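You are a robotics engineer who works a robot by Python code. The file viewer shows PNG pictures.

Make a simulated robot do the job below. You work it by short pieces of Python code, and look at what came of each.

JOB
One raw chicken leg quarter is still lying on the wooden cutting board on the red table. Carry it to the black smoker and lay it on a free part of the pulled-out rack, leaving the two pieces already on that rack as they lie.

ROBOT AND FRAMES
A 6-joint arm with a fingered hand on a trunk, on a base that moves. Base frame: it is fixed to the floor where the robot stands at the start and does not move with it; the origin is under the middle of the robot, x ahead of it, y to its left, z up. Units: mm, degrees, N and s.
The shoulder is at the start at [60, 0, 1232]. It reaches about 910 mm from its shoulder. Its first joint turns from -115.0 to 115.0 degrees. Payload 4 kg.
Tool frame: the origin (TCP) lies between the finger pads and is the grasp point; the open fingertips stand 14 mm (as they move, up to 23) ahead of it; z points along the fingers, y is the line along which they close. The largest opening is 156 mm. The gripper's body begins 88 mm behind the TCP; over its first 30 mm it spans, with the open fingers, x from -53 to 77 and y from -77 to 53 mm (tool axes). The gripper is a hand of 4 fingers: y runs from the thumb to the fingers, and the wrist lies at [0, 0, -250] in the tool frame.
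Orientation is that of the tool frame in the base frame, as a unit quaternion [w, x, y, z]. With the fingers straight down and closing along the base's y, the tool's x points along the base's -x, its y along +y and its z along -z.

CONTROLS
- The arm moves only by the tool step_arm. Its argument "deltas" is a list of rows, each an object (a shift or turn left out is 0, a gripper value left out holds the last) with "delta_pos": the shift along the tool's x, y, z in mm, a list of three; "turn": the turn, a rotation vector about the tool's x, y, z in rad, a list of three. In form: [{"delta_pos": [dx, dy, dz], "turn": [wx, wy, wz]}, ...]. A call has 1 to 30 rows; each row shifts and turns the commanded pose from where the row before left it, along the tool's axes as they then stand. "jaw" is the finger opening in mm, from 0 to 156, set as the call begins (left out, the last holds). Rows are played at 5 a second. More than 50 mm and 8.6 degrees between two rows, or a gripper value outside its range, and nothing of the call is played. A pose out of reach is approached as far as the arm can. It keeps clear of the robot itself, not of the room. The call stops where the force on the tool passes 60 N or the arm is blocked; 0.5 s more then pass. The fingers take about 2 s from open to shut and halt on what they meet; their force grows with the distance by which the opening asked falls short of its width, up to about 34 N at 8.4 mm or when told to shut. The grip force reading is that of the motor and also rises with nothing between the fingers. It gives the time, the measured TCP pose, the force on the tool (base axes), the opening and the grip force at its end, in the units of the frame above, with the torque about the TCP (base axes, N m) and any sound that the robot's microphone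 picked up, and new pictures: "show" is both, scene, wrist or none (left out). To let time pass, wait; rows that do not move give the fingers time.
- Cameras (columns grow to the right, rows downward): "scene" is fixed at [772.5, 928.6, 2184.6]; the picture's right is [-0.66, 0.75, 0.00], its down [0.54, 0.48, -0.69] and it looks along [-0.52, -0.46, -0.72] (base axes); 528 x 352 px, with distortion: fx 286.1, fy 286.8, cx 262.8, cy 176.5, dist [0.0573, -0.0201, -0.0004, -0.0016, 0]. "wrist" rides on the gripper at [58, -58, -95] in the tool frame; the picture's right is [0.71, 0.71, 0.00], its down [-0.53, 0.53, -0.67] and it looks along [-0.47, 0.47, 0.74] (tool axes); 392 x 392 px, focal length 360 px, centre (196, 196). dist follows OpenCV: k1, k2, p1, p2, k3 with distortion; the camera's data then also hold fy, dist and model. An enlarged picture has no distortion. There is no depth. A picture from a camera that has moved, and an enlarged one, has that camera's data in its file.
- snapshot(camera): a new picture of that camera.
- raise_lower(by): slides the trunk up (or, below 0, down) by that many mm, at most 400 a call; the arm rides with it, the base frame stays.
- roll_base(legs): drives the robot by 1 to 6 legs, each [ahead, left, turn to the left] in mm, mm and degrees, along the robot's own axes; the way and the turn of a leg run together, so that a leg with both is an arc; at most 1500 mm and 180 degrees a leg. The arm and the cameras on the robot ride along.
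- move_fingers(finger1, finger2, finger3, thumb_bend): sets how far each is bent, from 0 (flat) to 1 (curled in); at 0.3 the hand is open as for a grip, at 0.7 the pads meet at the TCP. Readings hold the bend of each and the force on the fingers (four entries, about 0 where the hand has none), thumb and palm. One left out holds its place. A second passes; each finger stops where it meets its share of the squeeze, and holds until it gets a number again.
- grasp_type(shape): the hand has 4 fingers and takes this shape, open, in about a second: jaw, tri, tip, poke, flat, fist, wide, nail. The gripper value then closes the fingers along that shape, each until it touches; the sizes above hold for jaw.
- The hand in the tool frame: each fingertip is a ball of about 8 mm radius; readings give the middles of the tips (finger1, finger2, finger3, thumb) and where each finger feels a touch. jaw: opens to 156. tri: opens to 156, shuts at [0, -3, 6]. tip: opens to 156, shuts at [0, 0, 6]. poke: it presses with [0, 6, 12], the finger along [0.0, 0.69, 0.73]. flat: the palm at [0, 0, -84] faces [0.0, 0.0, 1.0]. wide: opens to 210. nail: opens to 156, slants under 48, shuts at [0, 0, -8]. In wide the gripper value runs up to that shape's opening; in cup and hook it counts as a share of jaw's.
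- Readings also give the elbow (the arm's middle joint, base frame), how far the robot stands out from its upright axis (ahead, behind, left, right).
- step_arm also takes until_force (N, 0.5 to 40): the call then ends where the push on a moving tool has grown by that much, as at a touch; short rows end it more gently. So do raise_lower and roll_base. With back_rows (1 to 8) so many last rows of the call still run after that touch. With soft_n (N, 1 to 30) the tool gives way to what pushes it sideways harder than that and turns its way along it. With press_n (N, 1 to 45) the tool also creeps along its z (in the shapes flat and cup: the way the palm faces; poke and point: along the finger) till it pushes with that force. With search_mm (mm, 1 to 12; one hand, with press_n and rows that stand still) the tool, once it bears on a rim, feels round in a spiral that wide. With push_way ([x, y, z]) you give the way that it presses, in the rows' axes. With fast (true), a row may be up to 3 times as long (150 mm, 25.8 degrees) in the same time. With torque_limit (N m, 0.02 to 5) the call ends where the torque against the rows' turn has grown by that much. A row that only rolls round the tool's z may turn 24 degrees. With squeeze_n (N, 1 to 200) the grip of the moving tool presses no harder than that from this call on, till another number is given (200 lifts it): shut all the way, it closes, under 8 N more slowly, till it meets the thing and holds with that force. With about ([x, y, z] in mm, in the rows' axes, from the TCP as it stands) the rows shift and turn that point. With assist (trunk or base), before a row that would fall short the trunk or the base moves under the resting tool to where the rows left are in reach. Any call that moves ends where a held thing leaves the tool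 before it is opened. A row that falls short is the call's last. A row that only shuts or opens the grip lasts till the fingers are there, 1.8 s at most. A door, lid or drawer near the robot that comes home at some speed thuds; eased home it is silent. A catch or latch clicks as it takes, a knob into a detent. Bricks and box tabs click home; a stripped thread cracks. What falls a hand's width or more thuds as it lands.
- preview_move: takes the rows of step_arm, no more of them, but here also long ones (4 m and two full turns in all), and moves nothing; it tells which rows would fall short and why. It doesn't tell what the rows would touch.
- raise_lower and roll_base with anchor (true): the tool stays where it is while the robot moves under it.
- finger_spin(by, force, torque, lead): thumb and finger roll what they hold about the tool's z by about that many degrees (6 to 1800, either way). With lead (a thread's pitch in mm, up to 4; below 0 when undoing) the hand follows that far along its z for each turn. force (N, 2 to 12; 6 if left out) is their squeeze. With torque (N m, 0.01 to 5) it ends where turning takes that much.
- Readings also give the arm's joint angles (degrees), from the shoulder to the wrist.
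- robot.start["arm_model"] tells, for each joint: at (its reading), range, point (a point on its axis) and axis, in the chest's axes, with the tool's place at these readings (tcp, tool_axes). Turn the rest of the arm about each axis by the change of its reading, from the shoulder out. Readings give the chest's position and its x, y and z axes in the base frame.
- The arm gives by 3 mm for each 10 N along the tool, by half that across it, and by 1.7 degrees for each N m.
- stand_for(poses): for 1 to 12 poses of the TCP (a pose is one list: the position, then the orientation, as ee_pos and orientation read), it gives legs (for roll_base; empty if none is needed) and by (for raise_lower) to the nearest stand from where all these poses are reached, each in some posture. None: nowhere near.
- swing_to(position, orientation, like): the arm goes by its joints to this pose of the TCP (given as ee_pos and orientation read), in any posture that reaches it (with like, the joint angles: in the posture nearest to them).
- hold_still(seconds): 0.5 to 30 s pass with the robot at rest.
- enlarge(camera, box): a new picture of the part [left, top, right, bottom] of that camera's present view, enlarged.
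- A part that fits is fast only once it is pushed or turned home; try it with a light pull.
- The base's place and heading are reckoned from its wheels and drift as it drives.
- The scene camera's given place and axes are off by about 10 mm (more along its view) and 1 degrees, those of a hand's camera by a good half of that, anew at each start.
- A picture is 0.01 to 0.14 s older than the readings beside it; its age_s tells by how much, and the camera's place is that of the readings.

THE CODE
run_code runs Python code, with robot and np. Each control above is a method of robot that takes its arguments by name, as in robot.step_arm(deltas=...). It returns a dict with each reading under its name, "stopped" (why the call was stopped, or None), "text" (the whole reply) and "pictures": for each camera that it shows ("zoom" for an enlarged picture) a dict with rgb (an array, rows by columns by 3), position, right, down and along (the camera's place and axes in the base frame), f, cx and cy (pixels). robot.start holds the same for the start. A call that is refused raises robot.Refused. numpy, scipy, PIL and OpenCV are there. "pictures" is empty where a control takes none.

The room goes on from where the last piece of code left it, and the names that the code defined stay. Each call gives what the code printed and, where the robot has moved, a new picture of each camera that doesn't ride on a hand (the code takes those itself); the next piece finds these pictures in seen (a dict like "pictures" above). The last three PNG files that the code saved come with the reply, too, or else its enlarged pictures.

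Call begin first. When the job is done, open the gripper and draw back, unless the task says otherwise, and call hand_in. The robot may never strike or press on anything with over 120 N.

Request:
begin()

```text
The code runs in /workdir/runs/start0.
time: 0.0
ee_pos: [217.5, 414.9, 1431.5]
orientation: [-0.001, -0.001, 1.0, 0.0]
contact_force: [-0.2, -1.0, 0.0]
moment: [0.01, 0.0, 0.02]
finger_gap: 155.8
grip_force: 0.1
shape: jaw
bend: [0.3, 0.3, 0.3, 0.3]
finger forces: [0.0, 0.0, 0.1, 0.0, 0.0, 0.0]
fingertips: [[85.9, 0.2, 6.0], [0.2, 87.2, 5.8], [-86.1, 0.7, 6.4], [0.0, -86.5, 5.7]]
joint angles: [-69.3, 18.6, 0.0, 49.0, 0.0, 112.4, -20.8]
elbow: [109.0, 125.9, 1515.6]
trunk travel left (down, up): [-787.0, 203.0]
robot x, y, heading: [-0.9, 1.9, 0.0]
stands out: [324.0, 328.0, 509.0, 373.0]
chest position: [-0.5, -0.5, 1231.8]
chest axes: [[1.0, 0.0, -0.0001], [0.0, 1.0, 0.0], [0.0001, 0.0, 1.0]]
at 0 s; pictures: scene
```

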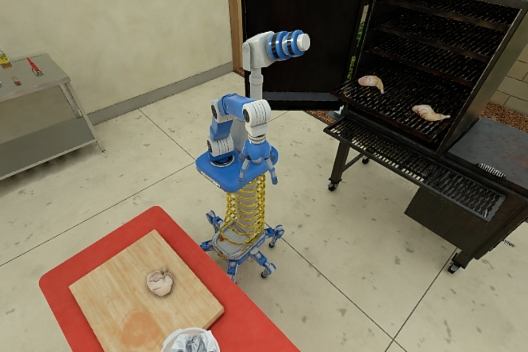

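```python
from PIL import Image
import cv2
print({k:v for k,v in robot.start.items() if k not in('pictures','text')})
def save(p,name,scale=1):
    im=Image.fromarray(p['rgb'])
    if scale!=1: im=im.resize((int(im.width*scale),int(im.height*scale)),Image.LANCZOS)
    im.save(name)
s=robot.snapshot(camera='scene')
p=s['pictures']['scene']
print({k:v for k,v in p.items() if k!='rgb'})
save(p,'s.png',2.5)
e=robot.enlarge(camera='scene',box=[310,0,528,240]); save(e['pictures']['zoom'],'z1.png')
print({k:v for k,v in e['pictures']['zoom'].items() if k!='rgb'})
e=robot.enlarge(camera='scene',box=[60,220,240,352]); save(e['pictures']['zoom'],'z2.png')
```

```text
{'stopped': None, 'time': 0.0, 'ee_pos': [217.5, 414.9, 1431.5], 'orientation': [-0.001, -0.001, 1.0, 0.0], 'contact_force': [-0.2, -1.0, 0.0], 'moment': [0.01, 0.0, 0.02], 'finger_gap': 155.8, 'grip_force': 0.1, 'shape': 'jaw', 'bend': [0.3, 0.3, 0.3, 0.3], 'finger forces': [0.0, 0.0, 0.1, 0.0, 0.0, 0.0], 'fingertips': [[85.9, 0.2, 6.0], [0.2, 87.2, 5.8], [-86.1, 0.7, 6.4], [0.0, -86.5, 5.7]], 'joint angles': [-69.3, 18.6, 0.0, 49.0, 0.0, 112.4, -20.8], 'elbow': [109.0, 125.9, 1515.6], 'trunk travel left (down, up)': [-787.0, 203.0], 'robot x, y, heading': [-0.9, 1.9, 0.0], 'stands out': [324.0, 328.0, 509.0, 373.0], 'chest position': [-0.5, -0.5, 1231.8], 'chest axes': [[1.0, 0.0, -0.0001], [0.0, 1.0, 0.0], [0.0001, 0.0, 1.0]], 'arm_model': {'at': [-69.26, 18.59, 0.0, 49.01, -0.01, 112.39, -20.8], 'range': [[-112.0, 112.0], [-18.0, 155.0], [0.0, 0.0], [2.0, 147.0], [-164.0, 164.0], [-115.0, 115.0], [-172.0, 172.0]], 'point': [[59.9, 0.0, -100.0], [59.9, 0.0, 0.0], [70.4, 27.7, 88.2], [107.2, 124.8, 282.4], [138.9, 208.6, 358.8], [216.8, 414.2, 449.5], [216.8, 414.3, 379.5]], 'axis': [[0.0001, 0.0, -1.0], [-0.9352,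 0.3541, -0.0001], [0.0, 0.0, 0.0], [-0.9352, 0.3541, -0.0001], [0.3274, 0.8646, 0.3812], [-0.9352, 0.3542, -0.0002], [0.0002, 0.0002, -1.0]], 'slides': [False, False, False, False, False, False, False], 'tcp': [216.8, 414.3, 199.1], 'tool_axes': [[-1.0, -0.0011, -0.0002], [-0.0011, 1.0, 0.0002], [0.0002, 0.0002, -1.0]]}}
{'position': array([ 772.5,  928.6, 2184.6]), 'right': array([-0.6628,  0.7488,  0.    ]), 'down': array([ 0.5391,  0.4773, -0.694 ]), 'along': array([-0.5196, -0.46  , -0.72  ]), 'f': 286.1, 'cx': 262.8, 'cy': 176.5, 'fy': 286.8, 'dist': array([ 0.0573, -0.0201, -0.0004, -0.0016,  0.    ]), 'model': 'radial', 'age_s': 0.076}
{'position': array([ 772.5,  928.6, 2184.6]), 'right': array([-0.6628,  0.7488,  0.    ]), 'down': array([ 0.5391,  0.4773, -0.694 ]), 'along': array([-0.5196, -0.46  , -0.72  ]), 'f': 429.6, 'cx': 138.7, 'cy': 259.2, 'age_s': 0.076}
at 0 s; pictures: s.png, z1.png, z2.png
```

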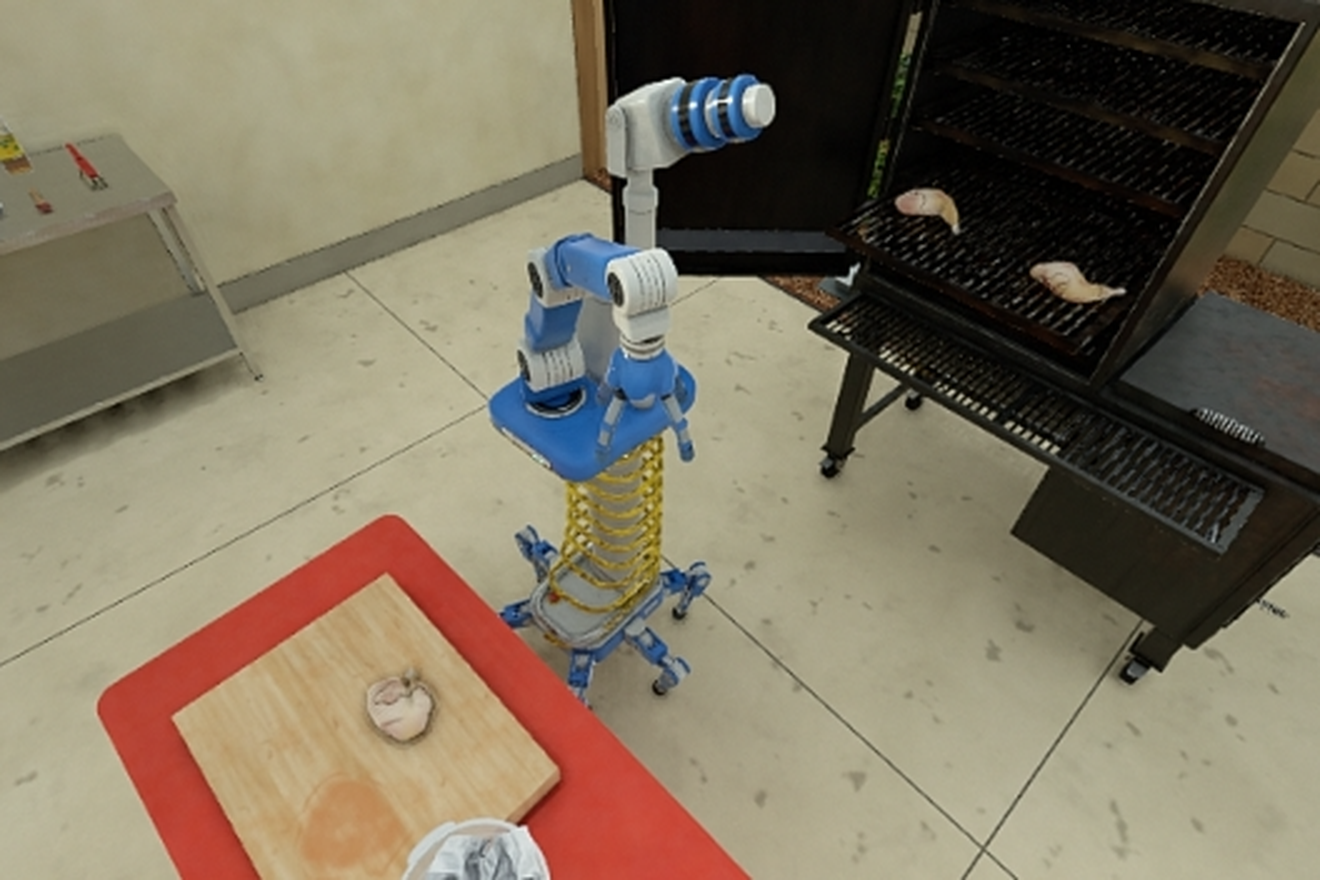

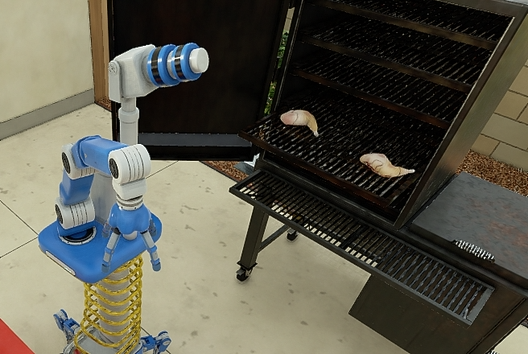

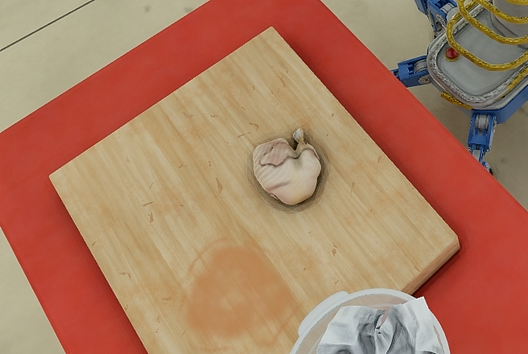

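```python
from scipy.spatial.transform import Rotation as Rot
def ray(p,u,v):
    if 'dist' in p and p.get('dist') is not None:
        K=np.array([[p['f'],0,p['cx']],[0,p.get('fy',p['f']),p['cy']],[0,0,1]])
        x,y=cv2.undistortPoints(np.array([[[u,v]]],float),K,np.array(p['dist'],float))[0,0]
    else:
        x=(u-p['cx'])/p['f'];y=(v-p['cy'])/p['f']
    d=np.array(p['right'])*x+np.array(p['down'])*y+np.array(p['along'])
    return np.array(p['position'],float),d/np.linalg.norm(d)
def onz(p,u,v,z):
    o,d=ray(p,u,v);return o+d*(z-o[2])/d[2]
def proj(p,X):
    X=np.array(X,float)-p['position']
    c=np.array([X@p['right'],X@p['down'],X@p['along']])
    if p.get('dist') is not None:
        K=np.array([[p['f'],0,p['cx']],[0,p.get('fy',p['f']),p['cy']],[0,0,1]])
        return cv2.projectPoints(c[None],np.zeros(3),np.zeros(3),K,np.array(p['dist'],float))[0][0,0]
    return np.array([p['cx']+p['f']*c[0]/c[2],p['cy']+p['f']*c[1]/c[2]])
def tri(obs):
    A=np.zeros((3,3));b=np.zeros(3);rs=[]
    for p,u,v in obs:
        o,d=ray(p,u,v);M=np.eye(3)-np.outer(d,d);A+=M;b+=M@o;rs.append((o,M))
    X=np.linalg.solve(A,b)
    return X,[round(float(np.linalg.norm(M@(X-o))),1) for o,M in rs]
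np.set_printoptions(precision=1,suppress=True)
S0=p
for z in (750,850,950):
    print(z,'chicken',onz(p,160,283,z),'table corner',onz(p,158,205,z),onz(p,38,282,z),onz(p,300,352,z))
for n,(u,v) in dict(w1=(332,188),w2=(453,270),w3=(365,161)).items(): print(n,onz(p,u,v,0))
for z in (800,900,1000,1100,1200):
    print(z,[onz(p,u,v,z) for u,v in [(370,82),(428,112),(332,93),(430,140),(324,130),(489,221)]])
e=robot.enlarge(camera='scene',box=[320,50,470,150]); save(e['pictures']['zoom'],'z1.png',2)
e=robot.enlarge(camera='scene',box=[120,255,204,311]); save(e['pictures']['zoom'],'z2.png',2)
w=robot.snapshot(camera='wrist')['pictures']['wrist'];save(w,'w.png',2)
print({k:v for k,v in w.items() if k!='rgb'})
```

```text
750 chicken [643.4 118.4 750. ] table corner [ 361.4 -317.3  750. ] [1033.9 -345.   750. ] [418.7 831.6 750. ]
850 chicken [652.4 174.9 850. ] table corner [ 390.  -230.4  850. ] [1015.7 -256.2  850. ] [443.4 838.4 850. ]
950 chicken [661.4 231.3 950. ] table corner [ 418.7 -143.6  950. ] [ 997.4 -167.4  950. ] [468.  845.1 950. ]
w1 [-1149.8   168.5     0. ]
w2 [-1035.4  1346.1     0. ]
w3 [-1736.2   226.1     0. ]
800 [array([-1864. ,   -18.1,   800. ]), array([-1709. ,   586.8,   800. ]), array([-1452.6,  -185.5,   800. ]), array([-1346.1,   735.1,   800. ]), array([-931.4,   69. ,  800. ]), array([-821. , 1248.3,  800. ])]
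900 [array([-1673.6,    50.3,   900. ]), array([-1529.8,   611.5,   900. ]), array([-1291.9,  -105.1,   900. ]), array([-1193.1,   749. ,   900. ]), array([-808.3,  131.1,  900. ]), array([-705.9, 1225.2,  900. ])]
1000 [array([-1483.2,   118.7,  1000. ]), array([-1350.5,   636.2,  1000. ]), array([-1131.2,   -24.6,  1000. ]), array([-1040.1,   763. ,  1000. ]), array([-685.3,  193.2, 1000. ]), array([-590.8, 1202.2, 1000. ])]
1100 [array([-1292.8,   187. ,  1100. ]), array([-1171.3,   660.9,  1100. ]), array([-970.5,   55.9, 1100. ]), array([-887.1,  777. , 1100. ]), array([-562.2,  255.2, 1100. ]), array([-475.7, 1179.1, 1100. ])]
1200 [array([-1102.4,   255.4,  1200. ]), array([-992.1,  685.6, 1200. ]), array([-809.8,  136.3, 1200. ]), array([-734.1,  791. , 1200. ]), array([-439.1,  317.3, 1200. ]), array([-360.6, 1156. , 1200. ])]
{'position': array([ 159.1,  356.4, 1526.4]), 'right': array([-0.7,  0.7,  0. ]), 'down': array([0.5, 0.5, 0.7]), 'along': array([ 0.5,  0.5, -0.7]), 'f': 359.5, 'cx': 196.0, 'cy': 196.0, 'age_s': 0.039}
at 0 s; pictures: z1.png, z2.png, w.png
```

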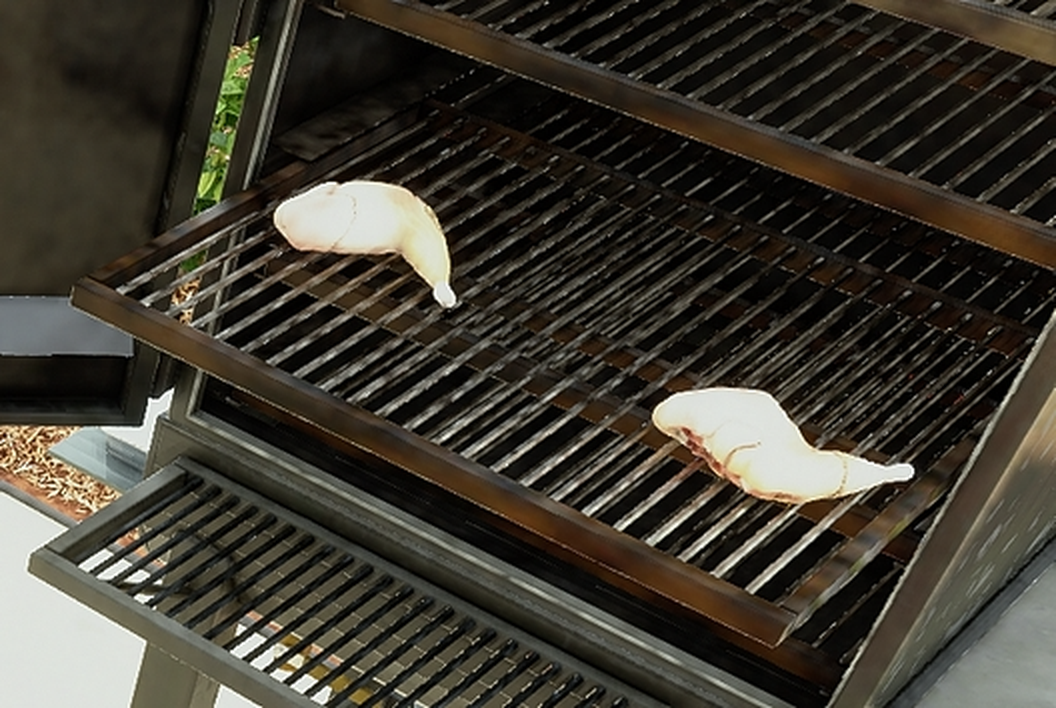

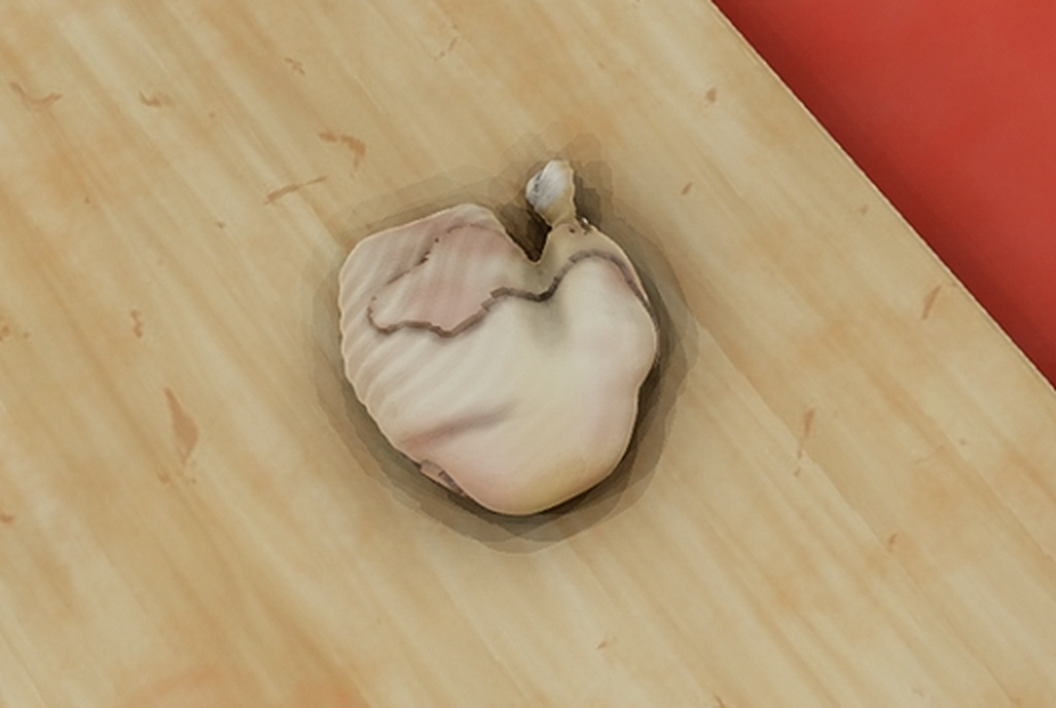

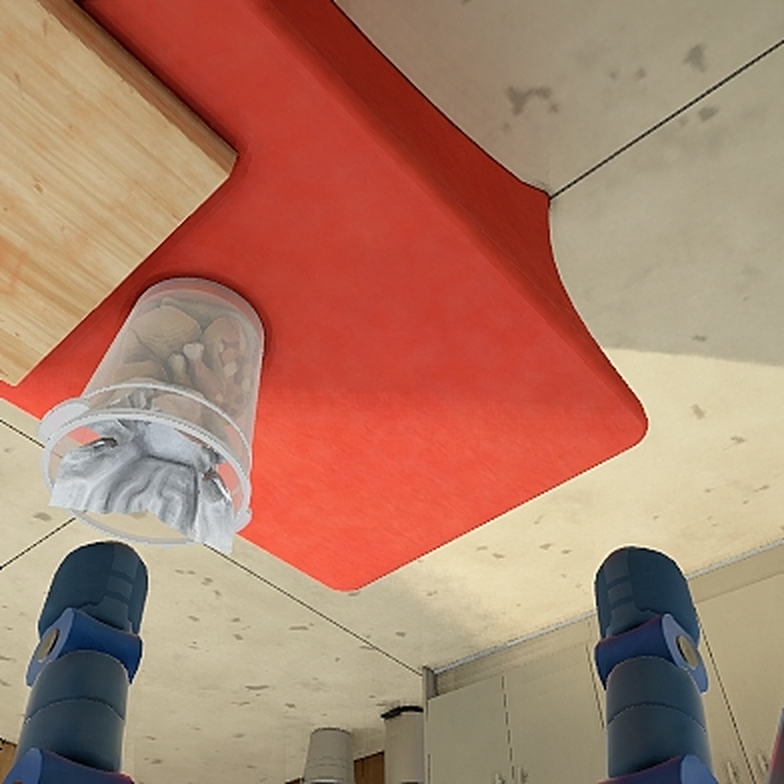

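```python
W0=w
X,e_=tri([(S0,560/2.5,769/2.5),(W0,119,76.5)]);print(X,e_)
print('chicken',onz(S0,160,283,X[2]+25))
for uv in [(388,574),(173,717),(560,769)]: print(onz(S0,uv[0]/2.5,uv[1]/2.5,X[2]))
print('bucket base',onz(W0,100,170,X[2]-40))
print(tri([(S0,478/2.5,875/2.5),(W0,73,240)]))
```

```text
[512.5 465.3 774.7] [7.7, 7.7]
chicken [647.9 146.4 799.7]
[ 482.6 -154.8  774.7]
[ 942.2 -184.5  774.7]
[516.9 458.8 774.7]
bucket base [780.1 603.5 734.7]
(array([ 731.6,  569.8, 1042. ]), [5.4, 5.4])
at 0 s; pictures: none, as the robot has not moved
```

```python
def Rq(q): return Rot.from_quat([q[1],q[2],q[3],q[0]])
def qR(R): 
    q=R.as_quat(); return [float(q[3]),float(q[0]),float(q[1]),float(q[2])]
last=robot.hold_still(seconds=0.5)
def brief(r):
    for k in ('stopped','time','ee_pos','orientation','contact_force','moment','finger_gap','grip_force','bend','finger forces','joint angles','elbow','robot x, y, heading','chest position'):
        if k in r: print(' ',k,r[k])
def rows_to(pos,R=None,step=40,deg=7,frm=None):
    r=frm or last
    p0=np.array(r['ee_pos'],float);R0=Rq(r['orientation'])
    if R is None:R=R0
    pos=np.array(pos,float)
    rv=(R0.inv()*R).as_rotvec()
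    n=max(1,int(np.ceil(np.linalg.norm(pos-p0)/step)),int(np.ceil(np.degrees(np.linalg.norm(rv))/deg)))
    rows=[]
    for i in range(n):
        Ri=R0*Rot.from_rotvec(rv*i/n)
        rows.append({'delta_pos':[float(a) for a in Ri.inv().apply((pos-p0)/n)],'turn':[float(a) for a in rv/n]})
    return rows
def goto(pos,R=None,step=40,deg=7,**kw):
    global last
    rows=rows_to(pos,R,step,deg)
    for i in range(0,len(rows),30):
        last=robot.step_arm(deltas=rows[i:i+30],**kw)
        if last['stopped']: print('STOP',last['stopped']);break
    return last
def prev(pos,R=None):
    r=robot.preview_move(deltas=rows_to(pos,R,100,20)); print(r['text']); return r
def down(yaw): # yaw 0: tool y along +Y
    return Rot.from_euler('z',yaw,degrees=True)*Rot.from_euler('y',180,degrees=True)
def wpic(name=None,scale=2):
    w=robot.snapshot(camera='wrist')['pictures']['wrist']
    if name: save(w,name,scale)
    return w
CAMP=np.array([58,-58,-95.]);CAMA=np.array([-0.47,0.47,0.74])
print(last['text'])
for z in (850,950,1050): print('door',z,[onz(S0,u,v,z) for u,v in [(340,110),(270,110),(247,100)]])
# look toward -x with tilt
Rl=Rot.from_euler('y',20,degrees=True)*down(135)
print(Rl.apply(CAMA),Rl.apply([0,0,1]))
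prev([-100,520,1500],Rl)
```

```text
time: 0.5
ee_pos: [217.5, 414.9, 1431.6]
orientation: [-0.001, -0.001, 1.0, 0.0]
contact_force: [0.0, 0.3, 0.3]
mean force: [-0.23, 0.27, -0.27]
moment: [0.02, -0.03, -0.01]
finger_gap: 155.8
grip_force: 0.1
shape: jaw
bend: [0.3, 0.3, 0.3, 0.3]
finger forces: [0.0, 0.0, 0.0, 0.0, 0.0, 0.0]
fingertips: [[85.9, 0.2, 6.0], [0.2, 87.2, 5.8], [-86.1, 0.7, 6.4], [0.0, -86.5, 5.7]]
joint angles: [-69.3, 18.6, 0.0, 49.0, 0.0, 112.4, -20.8]
elbow: [109.0, 125.9, 1515.6]
trunk travel left (down, up): [-787.0, 203.0]
robot x, y, heading: [-0.9, 1.9, 0.0]
stands out: [324.0, 328.0, 509.0, 373.0]
chest position: [-0.5, -0.5, 1231.8]
chest axes: [[1.0, 0.0, -0.0001], [0.0, 1.0, 0.0], [0.0001, 0.0, 1.0]]
door 850 [array([-1185.4,    49.3,   850. ]), array([-803.6, -386.6,  850. ]), array([-787.9, -635.4,  850. ])]
door 950 [array([-1038.7,   115.2,   950. ]), array([-685.5, -288. ,  950. ]), array([-671. , -518.2,  950. ])]
door 1050 [array([-892. ,  181.1, 1050. ]), array([-567.4, -189.5, 1050. ]), array([-554.1, -401. , 1050. ])]
[-0.9  0.  -0.5] [-0.3  0.  -0.9]
would fall short: row 5, 6, 7 (row 5: joint 5 at its end (1 is at the shoulder); short by 49.0 mm and 19.0 degrees; the last pose is in reach with the trunk moved by 200.0 mm; with assist the robot looks for a place from which the rows are in reach)
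fingertips at the last pose, as now bent (base frame): [[-46.0, 459.0, 1472.0], [-160.0, 459.0, 1514.0], [-160.0, 581.0, 1514.0], [-45.0, 580.0, 1472.0]]
at 1 s; pictures: scene
```

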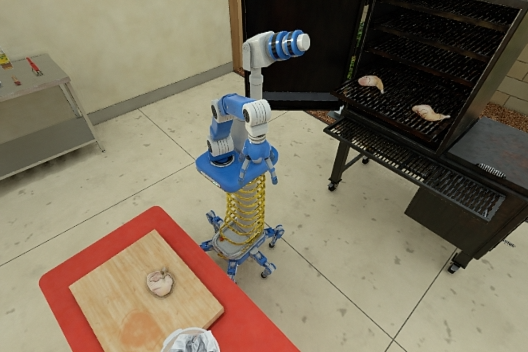

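```python
for pos in ([-100,520,1400],[-100,560,1350],[-50,500,1380]):
    print(pos); prev(pos,Rl)
```

```text
[-100, 520, 1400]
every row is in reach
fingertips at the last pose, as now bent (base frame): [[-45.0, 459.0, 1372.0], [-160.0, 459.0, 1414.0], [-159.0, 581.0, 1414.0], [-45.0, 580.0, 1372.0]]
[-100, 560, 1350]
every row is in reach
fingertips at the last pose, as now bent (base frame): [[-45.0, 499.0, 1323.0], [-160.0, 499.0, 1364.0], [-160.0, 621.0, 1364.0], [-45.0, 621.0, 1323.0]]
[-50, 500, 1380]
every row is in reach
fingertips at the last pose, as now bent (base frame): [[5.0, 439.0, 1353.0], [-110.0, 439.0, 1394.0], [-110.0, 561.0, 1394.0], [5.0, 560.0, 1353.0]]
at 1 s; pictures: scene
```

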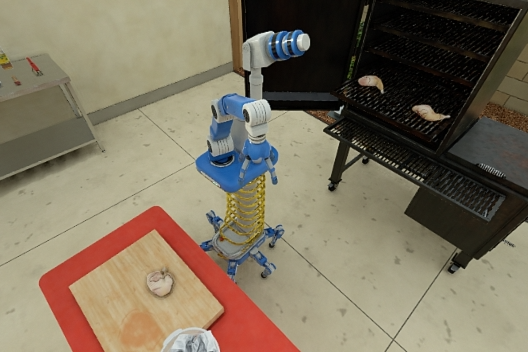

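```python
goto([-100,520,1400],Rl);brief(last)
W1=wpic('w1.png',2.5)
```

```text
stopped None
  time 5.9
  ee_pos [-99.6, 518.7, 1399.1]
  orientation [0.066, 0.91, -0.378, -0.159]
  contact_force [-0.5, -0.3, 0.4]
  moment [-0.02, 0.0, 0.0]
  finger_gap 155.8
  grip_force 0.1
  bend [0.3, 0.3, 0.3, 0.3]
  finger forces [0.0, 0.1, 0.0, 0.0, 0.1, 0.0]
  joint angles [-98.2, 40.3, 0.0, 22.9, 21.4, 112.4, -117.8]
  elbow [29.3, 224.8, 1445.5]
  robot x, y, heading [-0.9, 1.9, 0.0]
  chest position [-0.8, -0.1, 1231.8]
at 6 s; pictures: scene, w1.png
```

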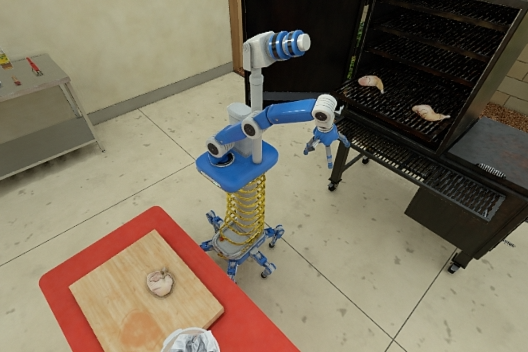

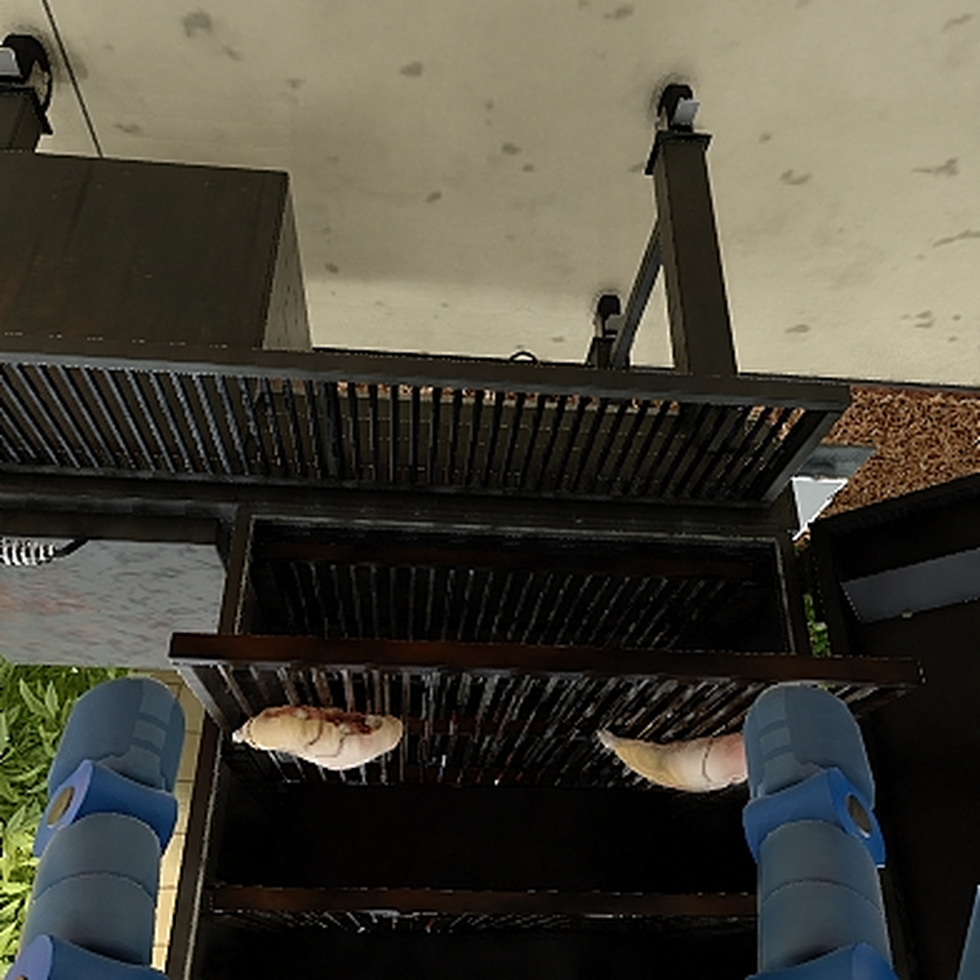

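```python
Z1=robot.enlarge(camera='scene',box=[320,50,470,150])['pictures']['zoom'];save(Z1,'z1.png',2)
F={'rackTopDoorSide':((75,284),(920,683)),'rackBotDoor':((70,305),(918,660)),'rackTopOther':((785,620),(170,657)),'rackBotOther':((778,647),(174,633)),
'tipA':((445,297),(604,737)),'tipB':((905,472),(240,737)),'shelfCorner':((30,556),(848,408)),'B_end':((655,415),(402,728)),'frameInnerDoor':((190,415),(780,540))}
for k,(a,b) in F.items(): print(k,tri([(Z1,a[0]/2,a[1]/2),(W1,b[0]/2.5,b[1]/2.5)]))
print('wheel',tri([(S0,830/2.5,468/2.5),(W1,678/2.5,100/2.5)]),tri([(S0,1131/2.5,673/2.5),(W1,25/2.5,55/2.5)]))
```

```text
rackTopDoorSide (array([-761.8,  144.1, 1240.1]), [1.5, 1.5])
rackBotDoor (array([-759. ,  143.5, 1220.4]), [0.6, 0.6])
rackTopOther (array([-719.7,  790.1, 1227.1]), [2.4, 2.4])
rackBotOther (array([-724.4,  793.3, 1202.7]), [4.3, 4.3])
tipA (array([-960.1,  400.4, 1240.7]), [1.1, 1.1])
tipB (array([-966.3,  792.9, 1235.6]), [4.8, 4.8])
shelfCorner (array([-683.4,  189.8, 1005.7]), [1.6, 1.6])
B_end (array([-899.1,  612.5, 1243. ]), [4.2, 4.2])
frameInnerDoor (array([-1066.2,   143.9,   959.7]), [5.0, 5.0])
wheel (array([-1127.7,   171.8,    31.1]), [3.8, 3.8]) (array([-1015.4,  1335.2,    38.1]), [6.0, 6.0])
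at 6 s; pictures: z1.png
```

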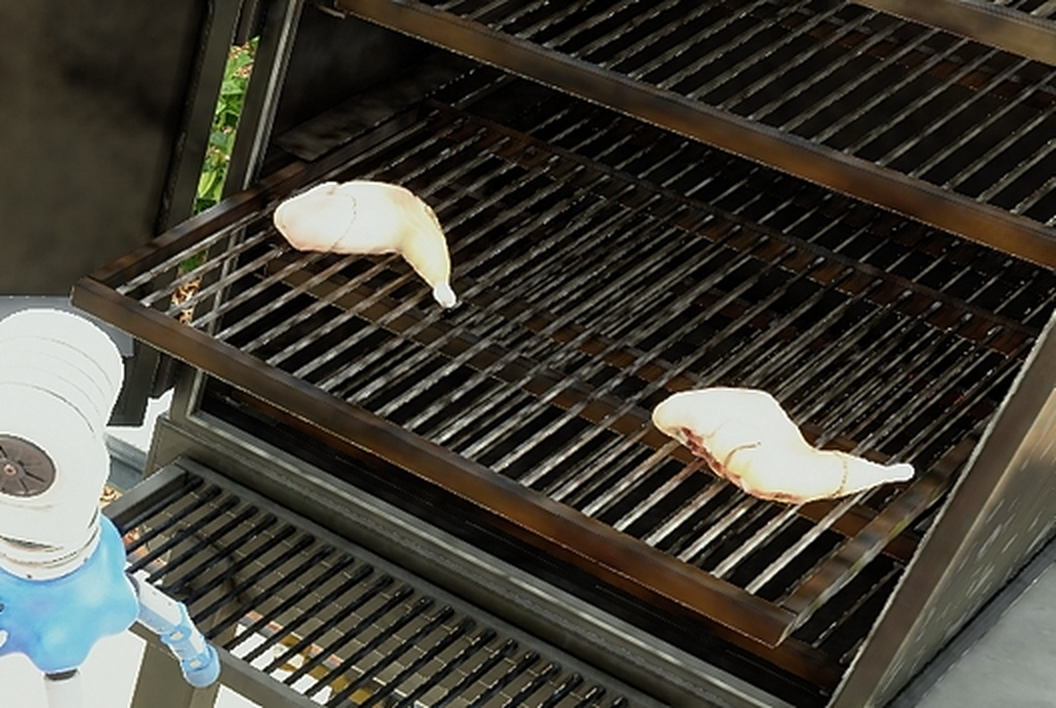

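```python
last=robot.raise_lower(by=195);brief(last)
prev([-200,560,1540],Rl)
```

```text
stopped None
  time 8.7
  ee_pos [-100.4, 521.3, 1593.1]
  orientation [0.066, 0.909, -0.378, -0.16]
  contact_force [-0.2, -0.2, 1.0]
  moment [-0.02, 0.01, 0.0]
  finger_gap 155.8
  grip_force 0.1
  bend [0.3, 0.3, 0.3, 0.3]
  finger forces [0.0, 0.0, 0.0, 0.2, 0.0, 0.1]
  joint angles [-98.1, 41.0, 0.0, 21.7, 21.4, 112.8, -117.6]
  elbow [28.0, 229.6, 1635.1]
  robot x, y, heading [-0.9, 1.9, 0.0]
  chest position [-0.3, 1.3, 1425.0]
would fall short: row 1, 2 (row 1: joint 5 at its end (1 is at the shoulder); short by 24.0 mm and 0.0 degrees; no clear posture reaches the last pose from here; it does with the base -71.0 mm ahead and 71.0 to the left; it does with the tool turned by [20.0, 21.0, -7.0] degrees about the base axes; with assist the robot looks for a place from which the rows are in reach)
fingertips at the last pose, as now bent (base frame): [[-144.0, 498.0, 1514.0], [-259.0, 498.0, 1556.0], [-259.0, 620.0, 1556.0], [-144.0, 620.0, 1515.0]]
at 9 s; pictures: scene
```

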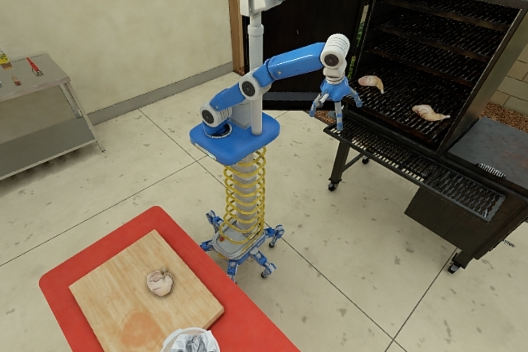

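```python
W2=wpic('w2.png',2.5)
Z2=robot.enlarge(camera='wrist',box=[60,170,360,320])['pictures']['zoom'];save(Z2,'z2.png',2.5);print(Z2['rgb'].shape)
```

```text
(392, 392, 3)
at 9 s; pictures: w2.png, z2.png
```

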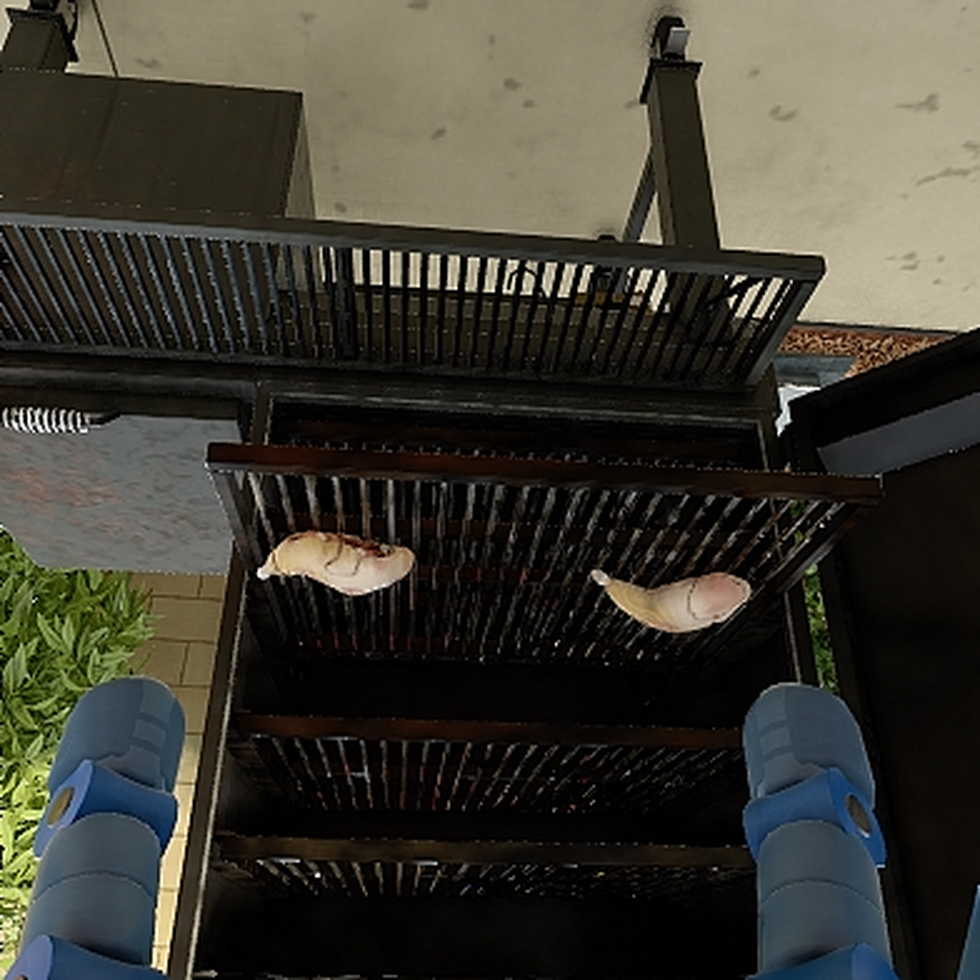

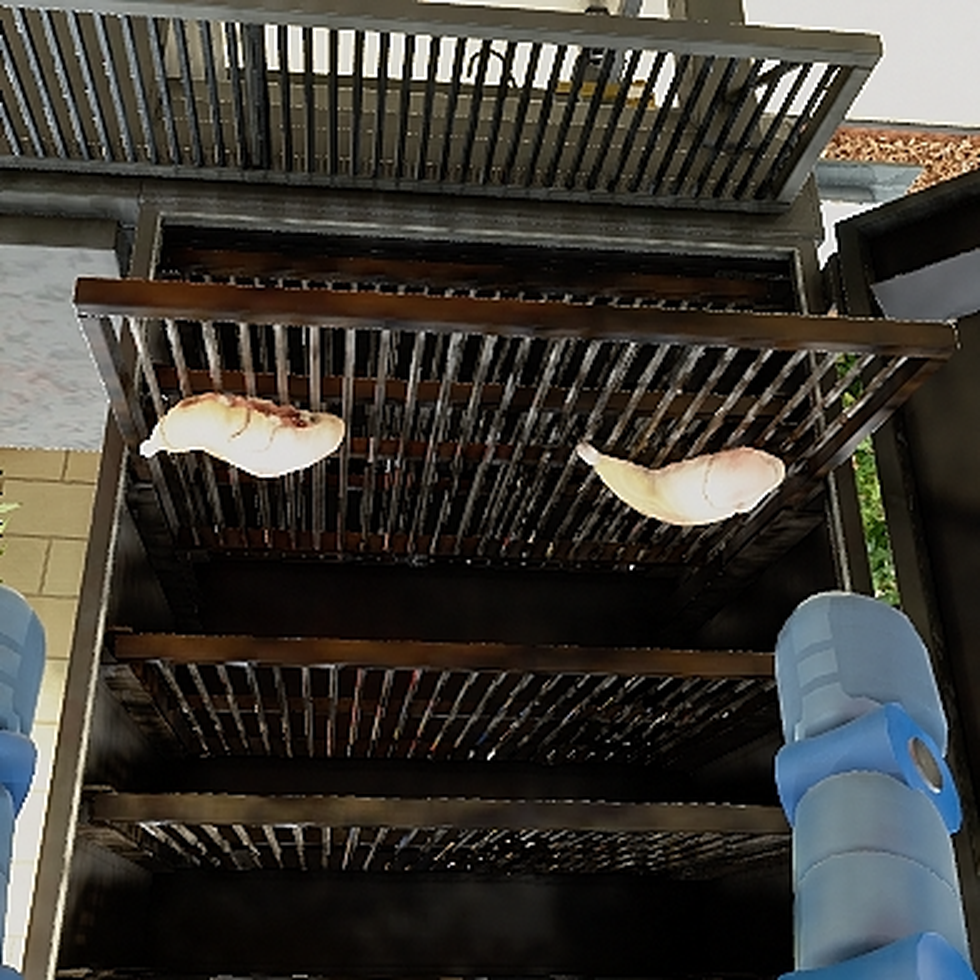

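```python
G={'rackTopDoorSide':(880,499),'rackBotDoor':(878,477),'rackTopOther':(206,463),'rackBotOther':(210,444),'tipA':(598,576),'tipB':(263,574),'shelfCorner':(824,271),'B_end':(414,558)}
for k,c in G.items():
    a,b=F[k]
    print(k,tri([(Z1,a[0]/2,a[1]/2),(W1,b[0]/2.5,b[1]/2.5),(W2,c[0]/2.5,c[1]/2.5)]),tri([(W1,b[0]/2.5,b[1]/2.5),(W2,c[0]/2.5,c[1]/2.5)])[0])
print('upper rack end',tri([(W1,215/2.5,886/2.5),(W2,236/2.5,713/2.5)]))
print('frame inner low',tri([(W1,252/2.5,516/2.5),(W2,272/2.5,396/2.5)]),tri([(W1,780/2.5,540/2.5),(W2,760/2.5,423/2.5)]))
for uv in [(750,592),(715,573),(680,632),(640,590),(598,576),(414,558),(355,595),(310,532),(263,574)]: print(uv,onz(W2,uv[0]/2.5,uv[1]/2.5,1245))
# door
for uv in [(612,273),(850,275),(610,170),(608,0)]: print('door',[onz(S0,uv[0]/2.5,uv[1]/2.5,z) for z in (940,)])
print('door hinge',tri([(W1,812/2.5,522/2.5),(W2,790/2.5,400/2.5)]))
goto([217,415,1560],down(0));brief(last)
```

```text
rackTopDoorSide (array([-774. ,  138. , 1238.4]), [5.2, 2.4, 6.7]) [-813.9  119.5 1225.1]
rackBotDoor (array([-769.8,  137.7, 1218. ]), [3.9, 1.5, 5.0]) [-797.5  124.3 1208.2]
rackTopOther (array([-723.2,  790.4, 1227.6]), [4.3, 0.7, 3.8]) [-737.7  795.  1223.5]
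rackBotOther (array([-729.8,  793.3, 1202.2]), [6.6, 2.4, 4.3]) [-738.   794.7 1201.9]
tipA (array([-967.8,  397.7, 1240.4]), [4.3, 1.1, 5.3]) [-998.9  393.  1232.5]
tipB (array([-971.1,  792.5, 1235.9]), [7.0, 2.7, 4.3]) [-981.2  793.3 1235.9]
shelfCorner (array([-792.7,  134.7,  929. ]), [9.2, 5.4, 6.7]) [-810.   127.5  921.6]
B_end (array([-908.2,  610.5, 1242.3]), [7.6, 1.4, 6.3]) [-928.3  610.5 1239.1]
upper rack end (array([-1077.5,   828.8,  1377.6]), [2.0, 2.0])
frame inner low (array([-1054.4,   834. ,   930.4]), [1.6, 1.6]) (array([-1126.7,   117.8,   932.8]), [0.3, 0.3])
(750, 592) [-1020.9   203.4  1245. ]
(715, 573) [-961.   259.4 1245. ]
(680, 632) [-1167.5   262.2  1245. ]
(640, 590) [-1013.3   339.4  1245. ]
(598, 576) [-968.9  395.3 1245. ]
(414, 558) [-915.3  607.6 1245. ]
(355, 595) [-1026.9   688.9  1245. ]
(310, 532) [-846.9  712.3 1245. ]
(263, 574) [-959.9  787.3 1245. ]
door [array([-575.6, -451.4,  940. ])]
door [array([-1053.4,   108.6,   940. ])]
door [array([-1065.3,  -933.3,   940. ])]
door [array([-2539. , -2371.2,   940. ])]
door hinge (array([-1055.5,    95.8,   939.7]), [0.6, 0.6])
  stopped None
  time 13.9
  ee_pos [216.0, 413.4, 1560.6]
  orientation [-0.002, -0.001, 1.0, -0.002]
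  contact_force [-0.6, 0.1, 0.4]
  moment [0.02, 0.02, 0.05]
  finger_gap 155.8
  grip_force 0.0
  bend [0.3, 0.3, 0.3, 0.3]
  finger forces [0.1, 0.0, 0.0, 0.1, 0.0, 0.1]
  joint angles [-69.2, 12.6, 0.0, 68.3, 0.1, 99.3, -21.0]
  elbow [96.0, 96.5, 1723.1]
  robot x, y, heading [-0.9, 1.9, 0.0]
  chest position [-1.1, -0.0, 1427.7]
at 14 s; pictures: scene
```

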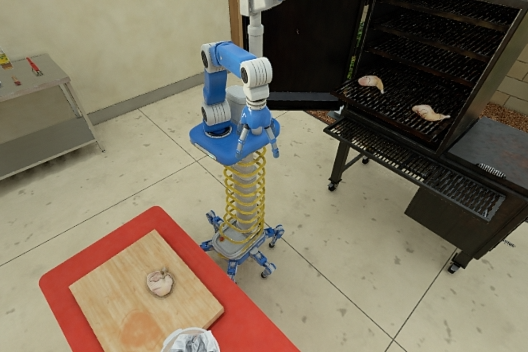

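```python
prev([490,-10,1400],down(0))
goto([490,-10,1400],down(0));brief(last)
last=robot.raise_lower(by=-320);brief(last)
W3=wpic('w3.png',2.5)
```

```text
every row is in reach
fingertips at the last pose, as now bent (base frame): [[406.0, -9.0, 1394.0], [492.0, 77.0, 1394.0], [578.0, -9.0, 1394.0], [492.0, -95.0, 1394.0]]
  stopped None
  time 17.8
  ee_pos [492.0, -8.2, 1399.2]
  orientation [0.002, -0.001, 1.0, 0.001]
  contact_force [0.4, -0.1, -0.3]
  moment [0.0, 0.0, 0.01]
  finger_gap 155.8
  grip_force 0.1
  bend [0.3, 0.3, 0.3, 0.3]
  finger forces [0.0, 0.0, 0.0, 0.1, 0.0, 0.1]
  joint angles [1.2, 10.0, 0.0, 98.5, 0.1, 71.2, -91.5]
  elbow [150.0, -1.6, 1725.0]
  robot x, y, heading [-0.9, 1.9, 0.0]
  chest position [-2.2, 0.0, 1426.2]
  stopped None
  time 22.3
  ee_pos [493.4, -8.1, 1080.3]
  orientation [0.002, -0.001, 1.0, 0.001]
  contact_force [0.1, -0.2, 0.3]
  moment [0.0, -0.02, 0.0]
  finger_gap 155.8
  grip_force 0.2
  bend [0.3, 0.3, 0.3, 0.3]
  finger forces [0.0, 0.0, 0.0, 0.0, 0.0, 0.1]
  joint angles [1.2, 10.0, 0.0, 98.6, 0.1, 71.2, -91.5]
  elbow [150.6, -3.0, 1408.4]
  robot x, y, heading [-0.9, 1.9, 0.0]
  chest position [0.5, -0.2, 1106.4]
at 22 s; pictures: scene, w3.png
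```

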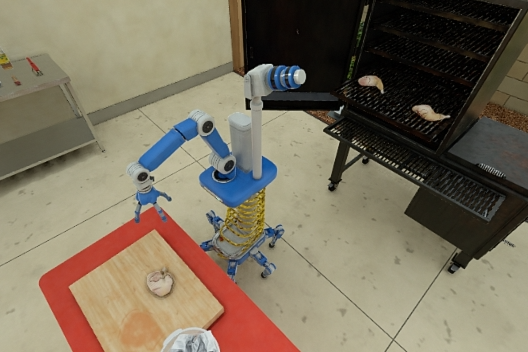

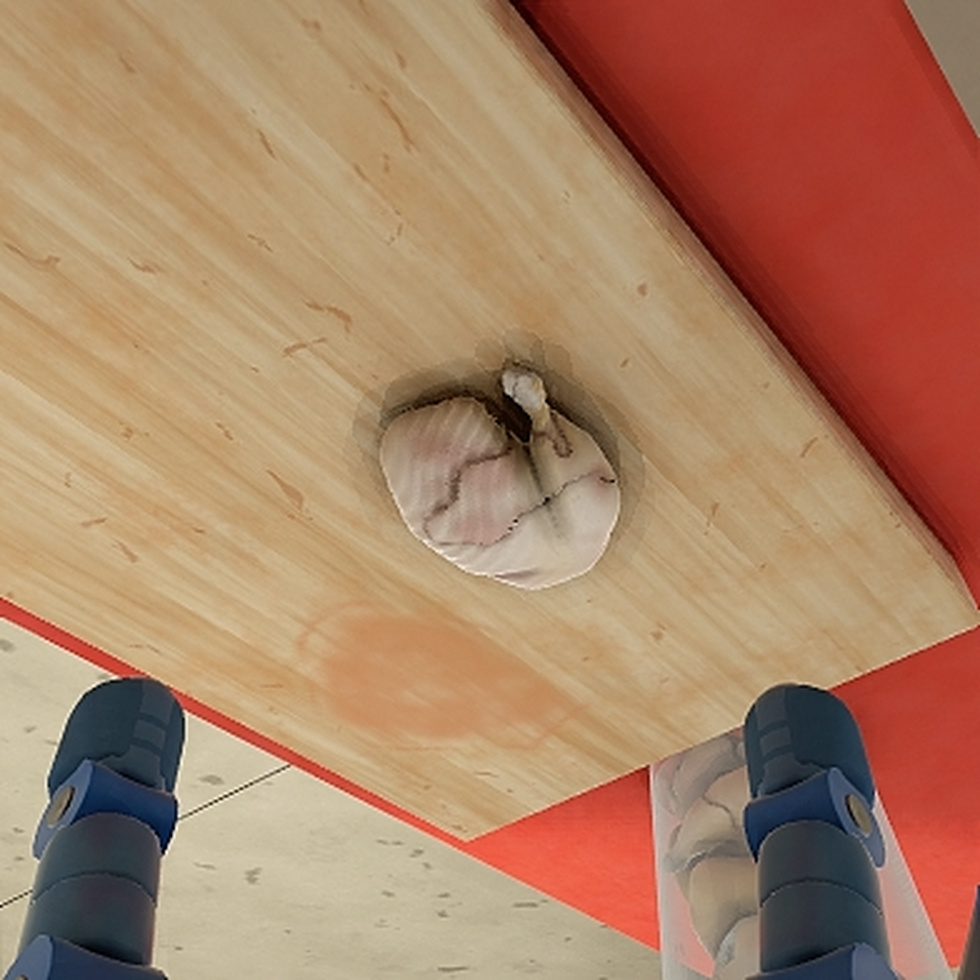

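```python
goto([570,70,960],down(0));brief(last)
W4=wpic('w4.png',2.5)
goto([570,225,960],down(-90));brief(last)
W5=wpic('w5.png',2.5)
```

```text
stopped None
  time 23.8
  ee_pos [570.1, 71.6, 959.6]
  orientation [0.002, 0.003, 1.0, 0.001]
  contact_force [0.4, 0.4, -0.2]
  moment [0.04, 0.02, 0.04]
  finger_gap 155.8
  grip_force 0.2
  bend [0.3, 0.3, 0.3, 0.3]
  finger forces [0.0, 0.1, 0.0, 0.0, 0.0, 0.1]
  joint angles [-7.8, 31.5, 0.0, 88.6, 0.1, 59.7, -81.9]
  elbow [253.0, 28.8, 1355.1]
  robot x, y, heading [-0.9, 1.9, 0.0]
  chest position [-0.1, -0.3, 1107.4]
  stopped None
  time 27.5
  ee_pos [569.4, 222.5, 960.7]
  orientation [-0.002, 0.707, 0.707, -0.002]
  contact_force [1.7, -0.8, 0.4]
  moment [-0.04, 0.0, 0.0]
  finger_gap 155.8
  grip_force 0.2
  bend [0.3, 0.3, 0.3, 0.3]
  finger forces [0.1, 0.1, 0.1, 0.0, 0.0, 0.0]
  joint angles [-23.6, 39.4, 0.0, 75.4, 0.1, 65.6, 23.5]
  elbow [265.4, 91.1, 1322.3]
  robot x, y, heading [-0.9, 1.9, 0.0]
  chest position [-0.4, -0.7, 1108.4]
at 28 s; pictures: scene, w4.png, w5.png
```

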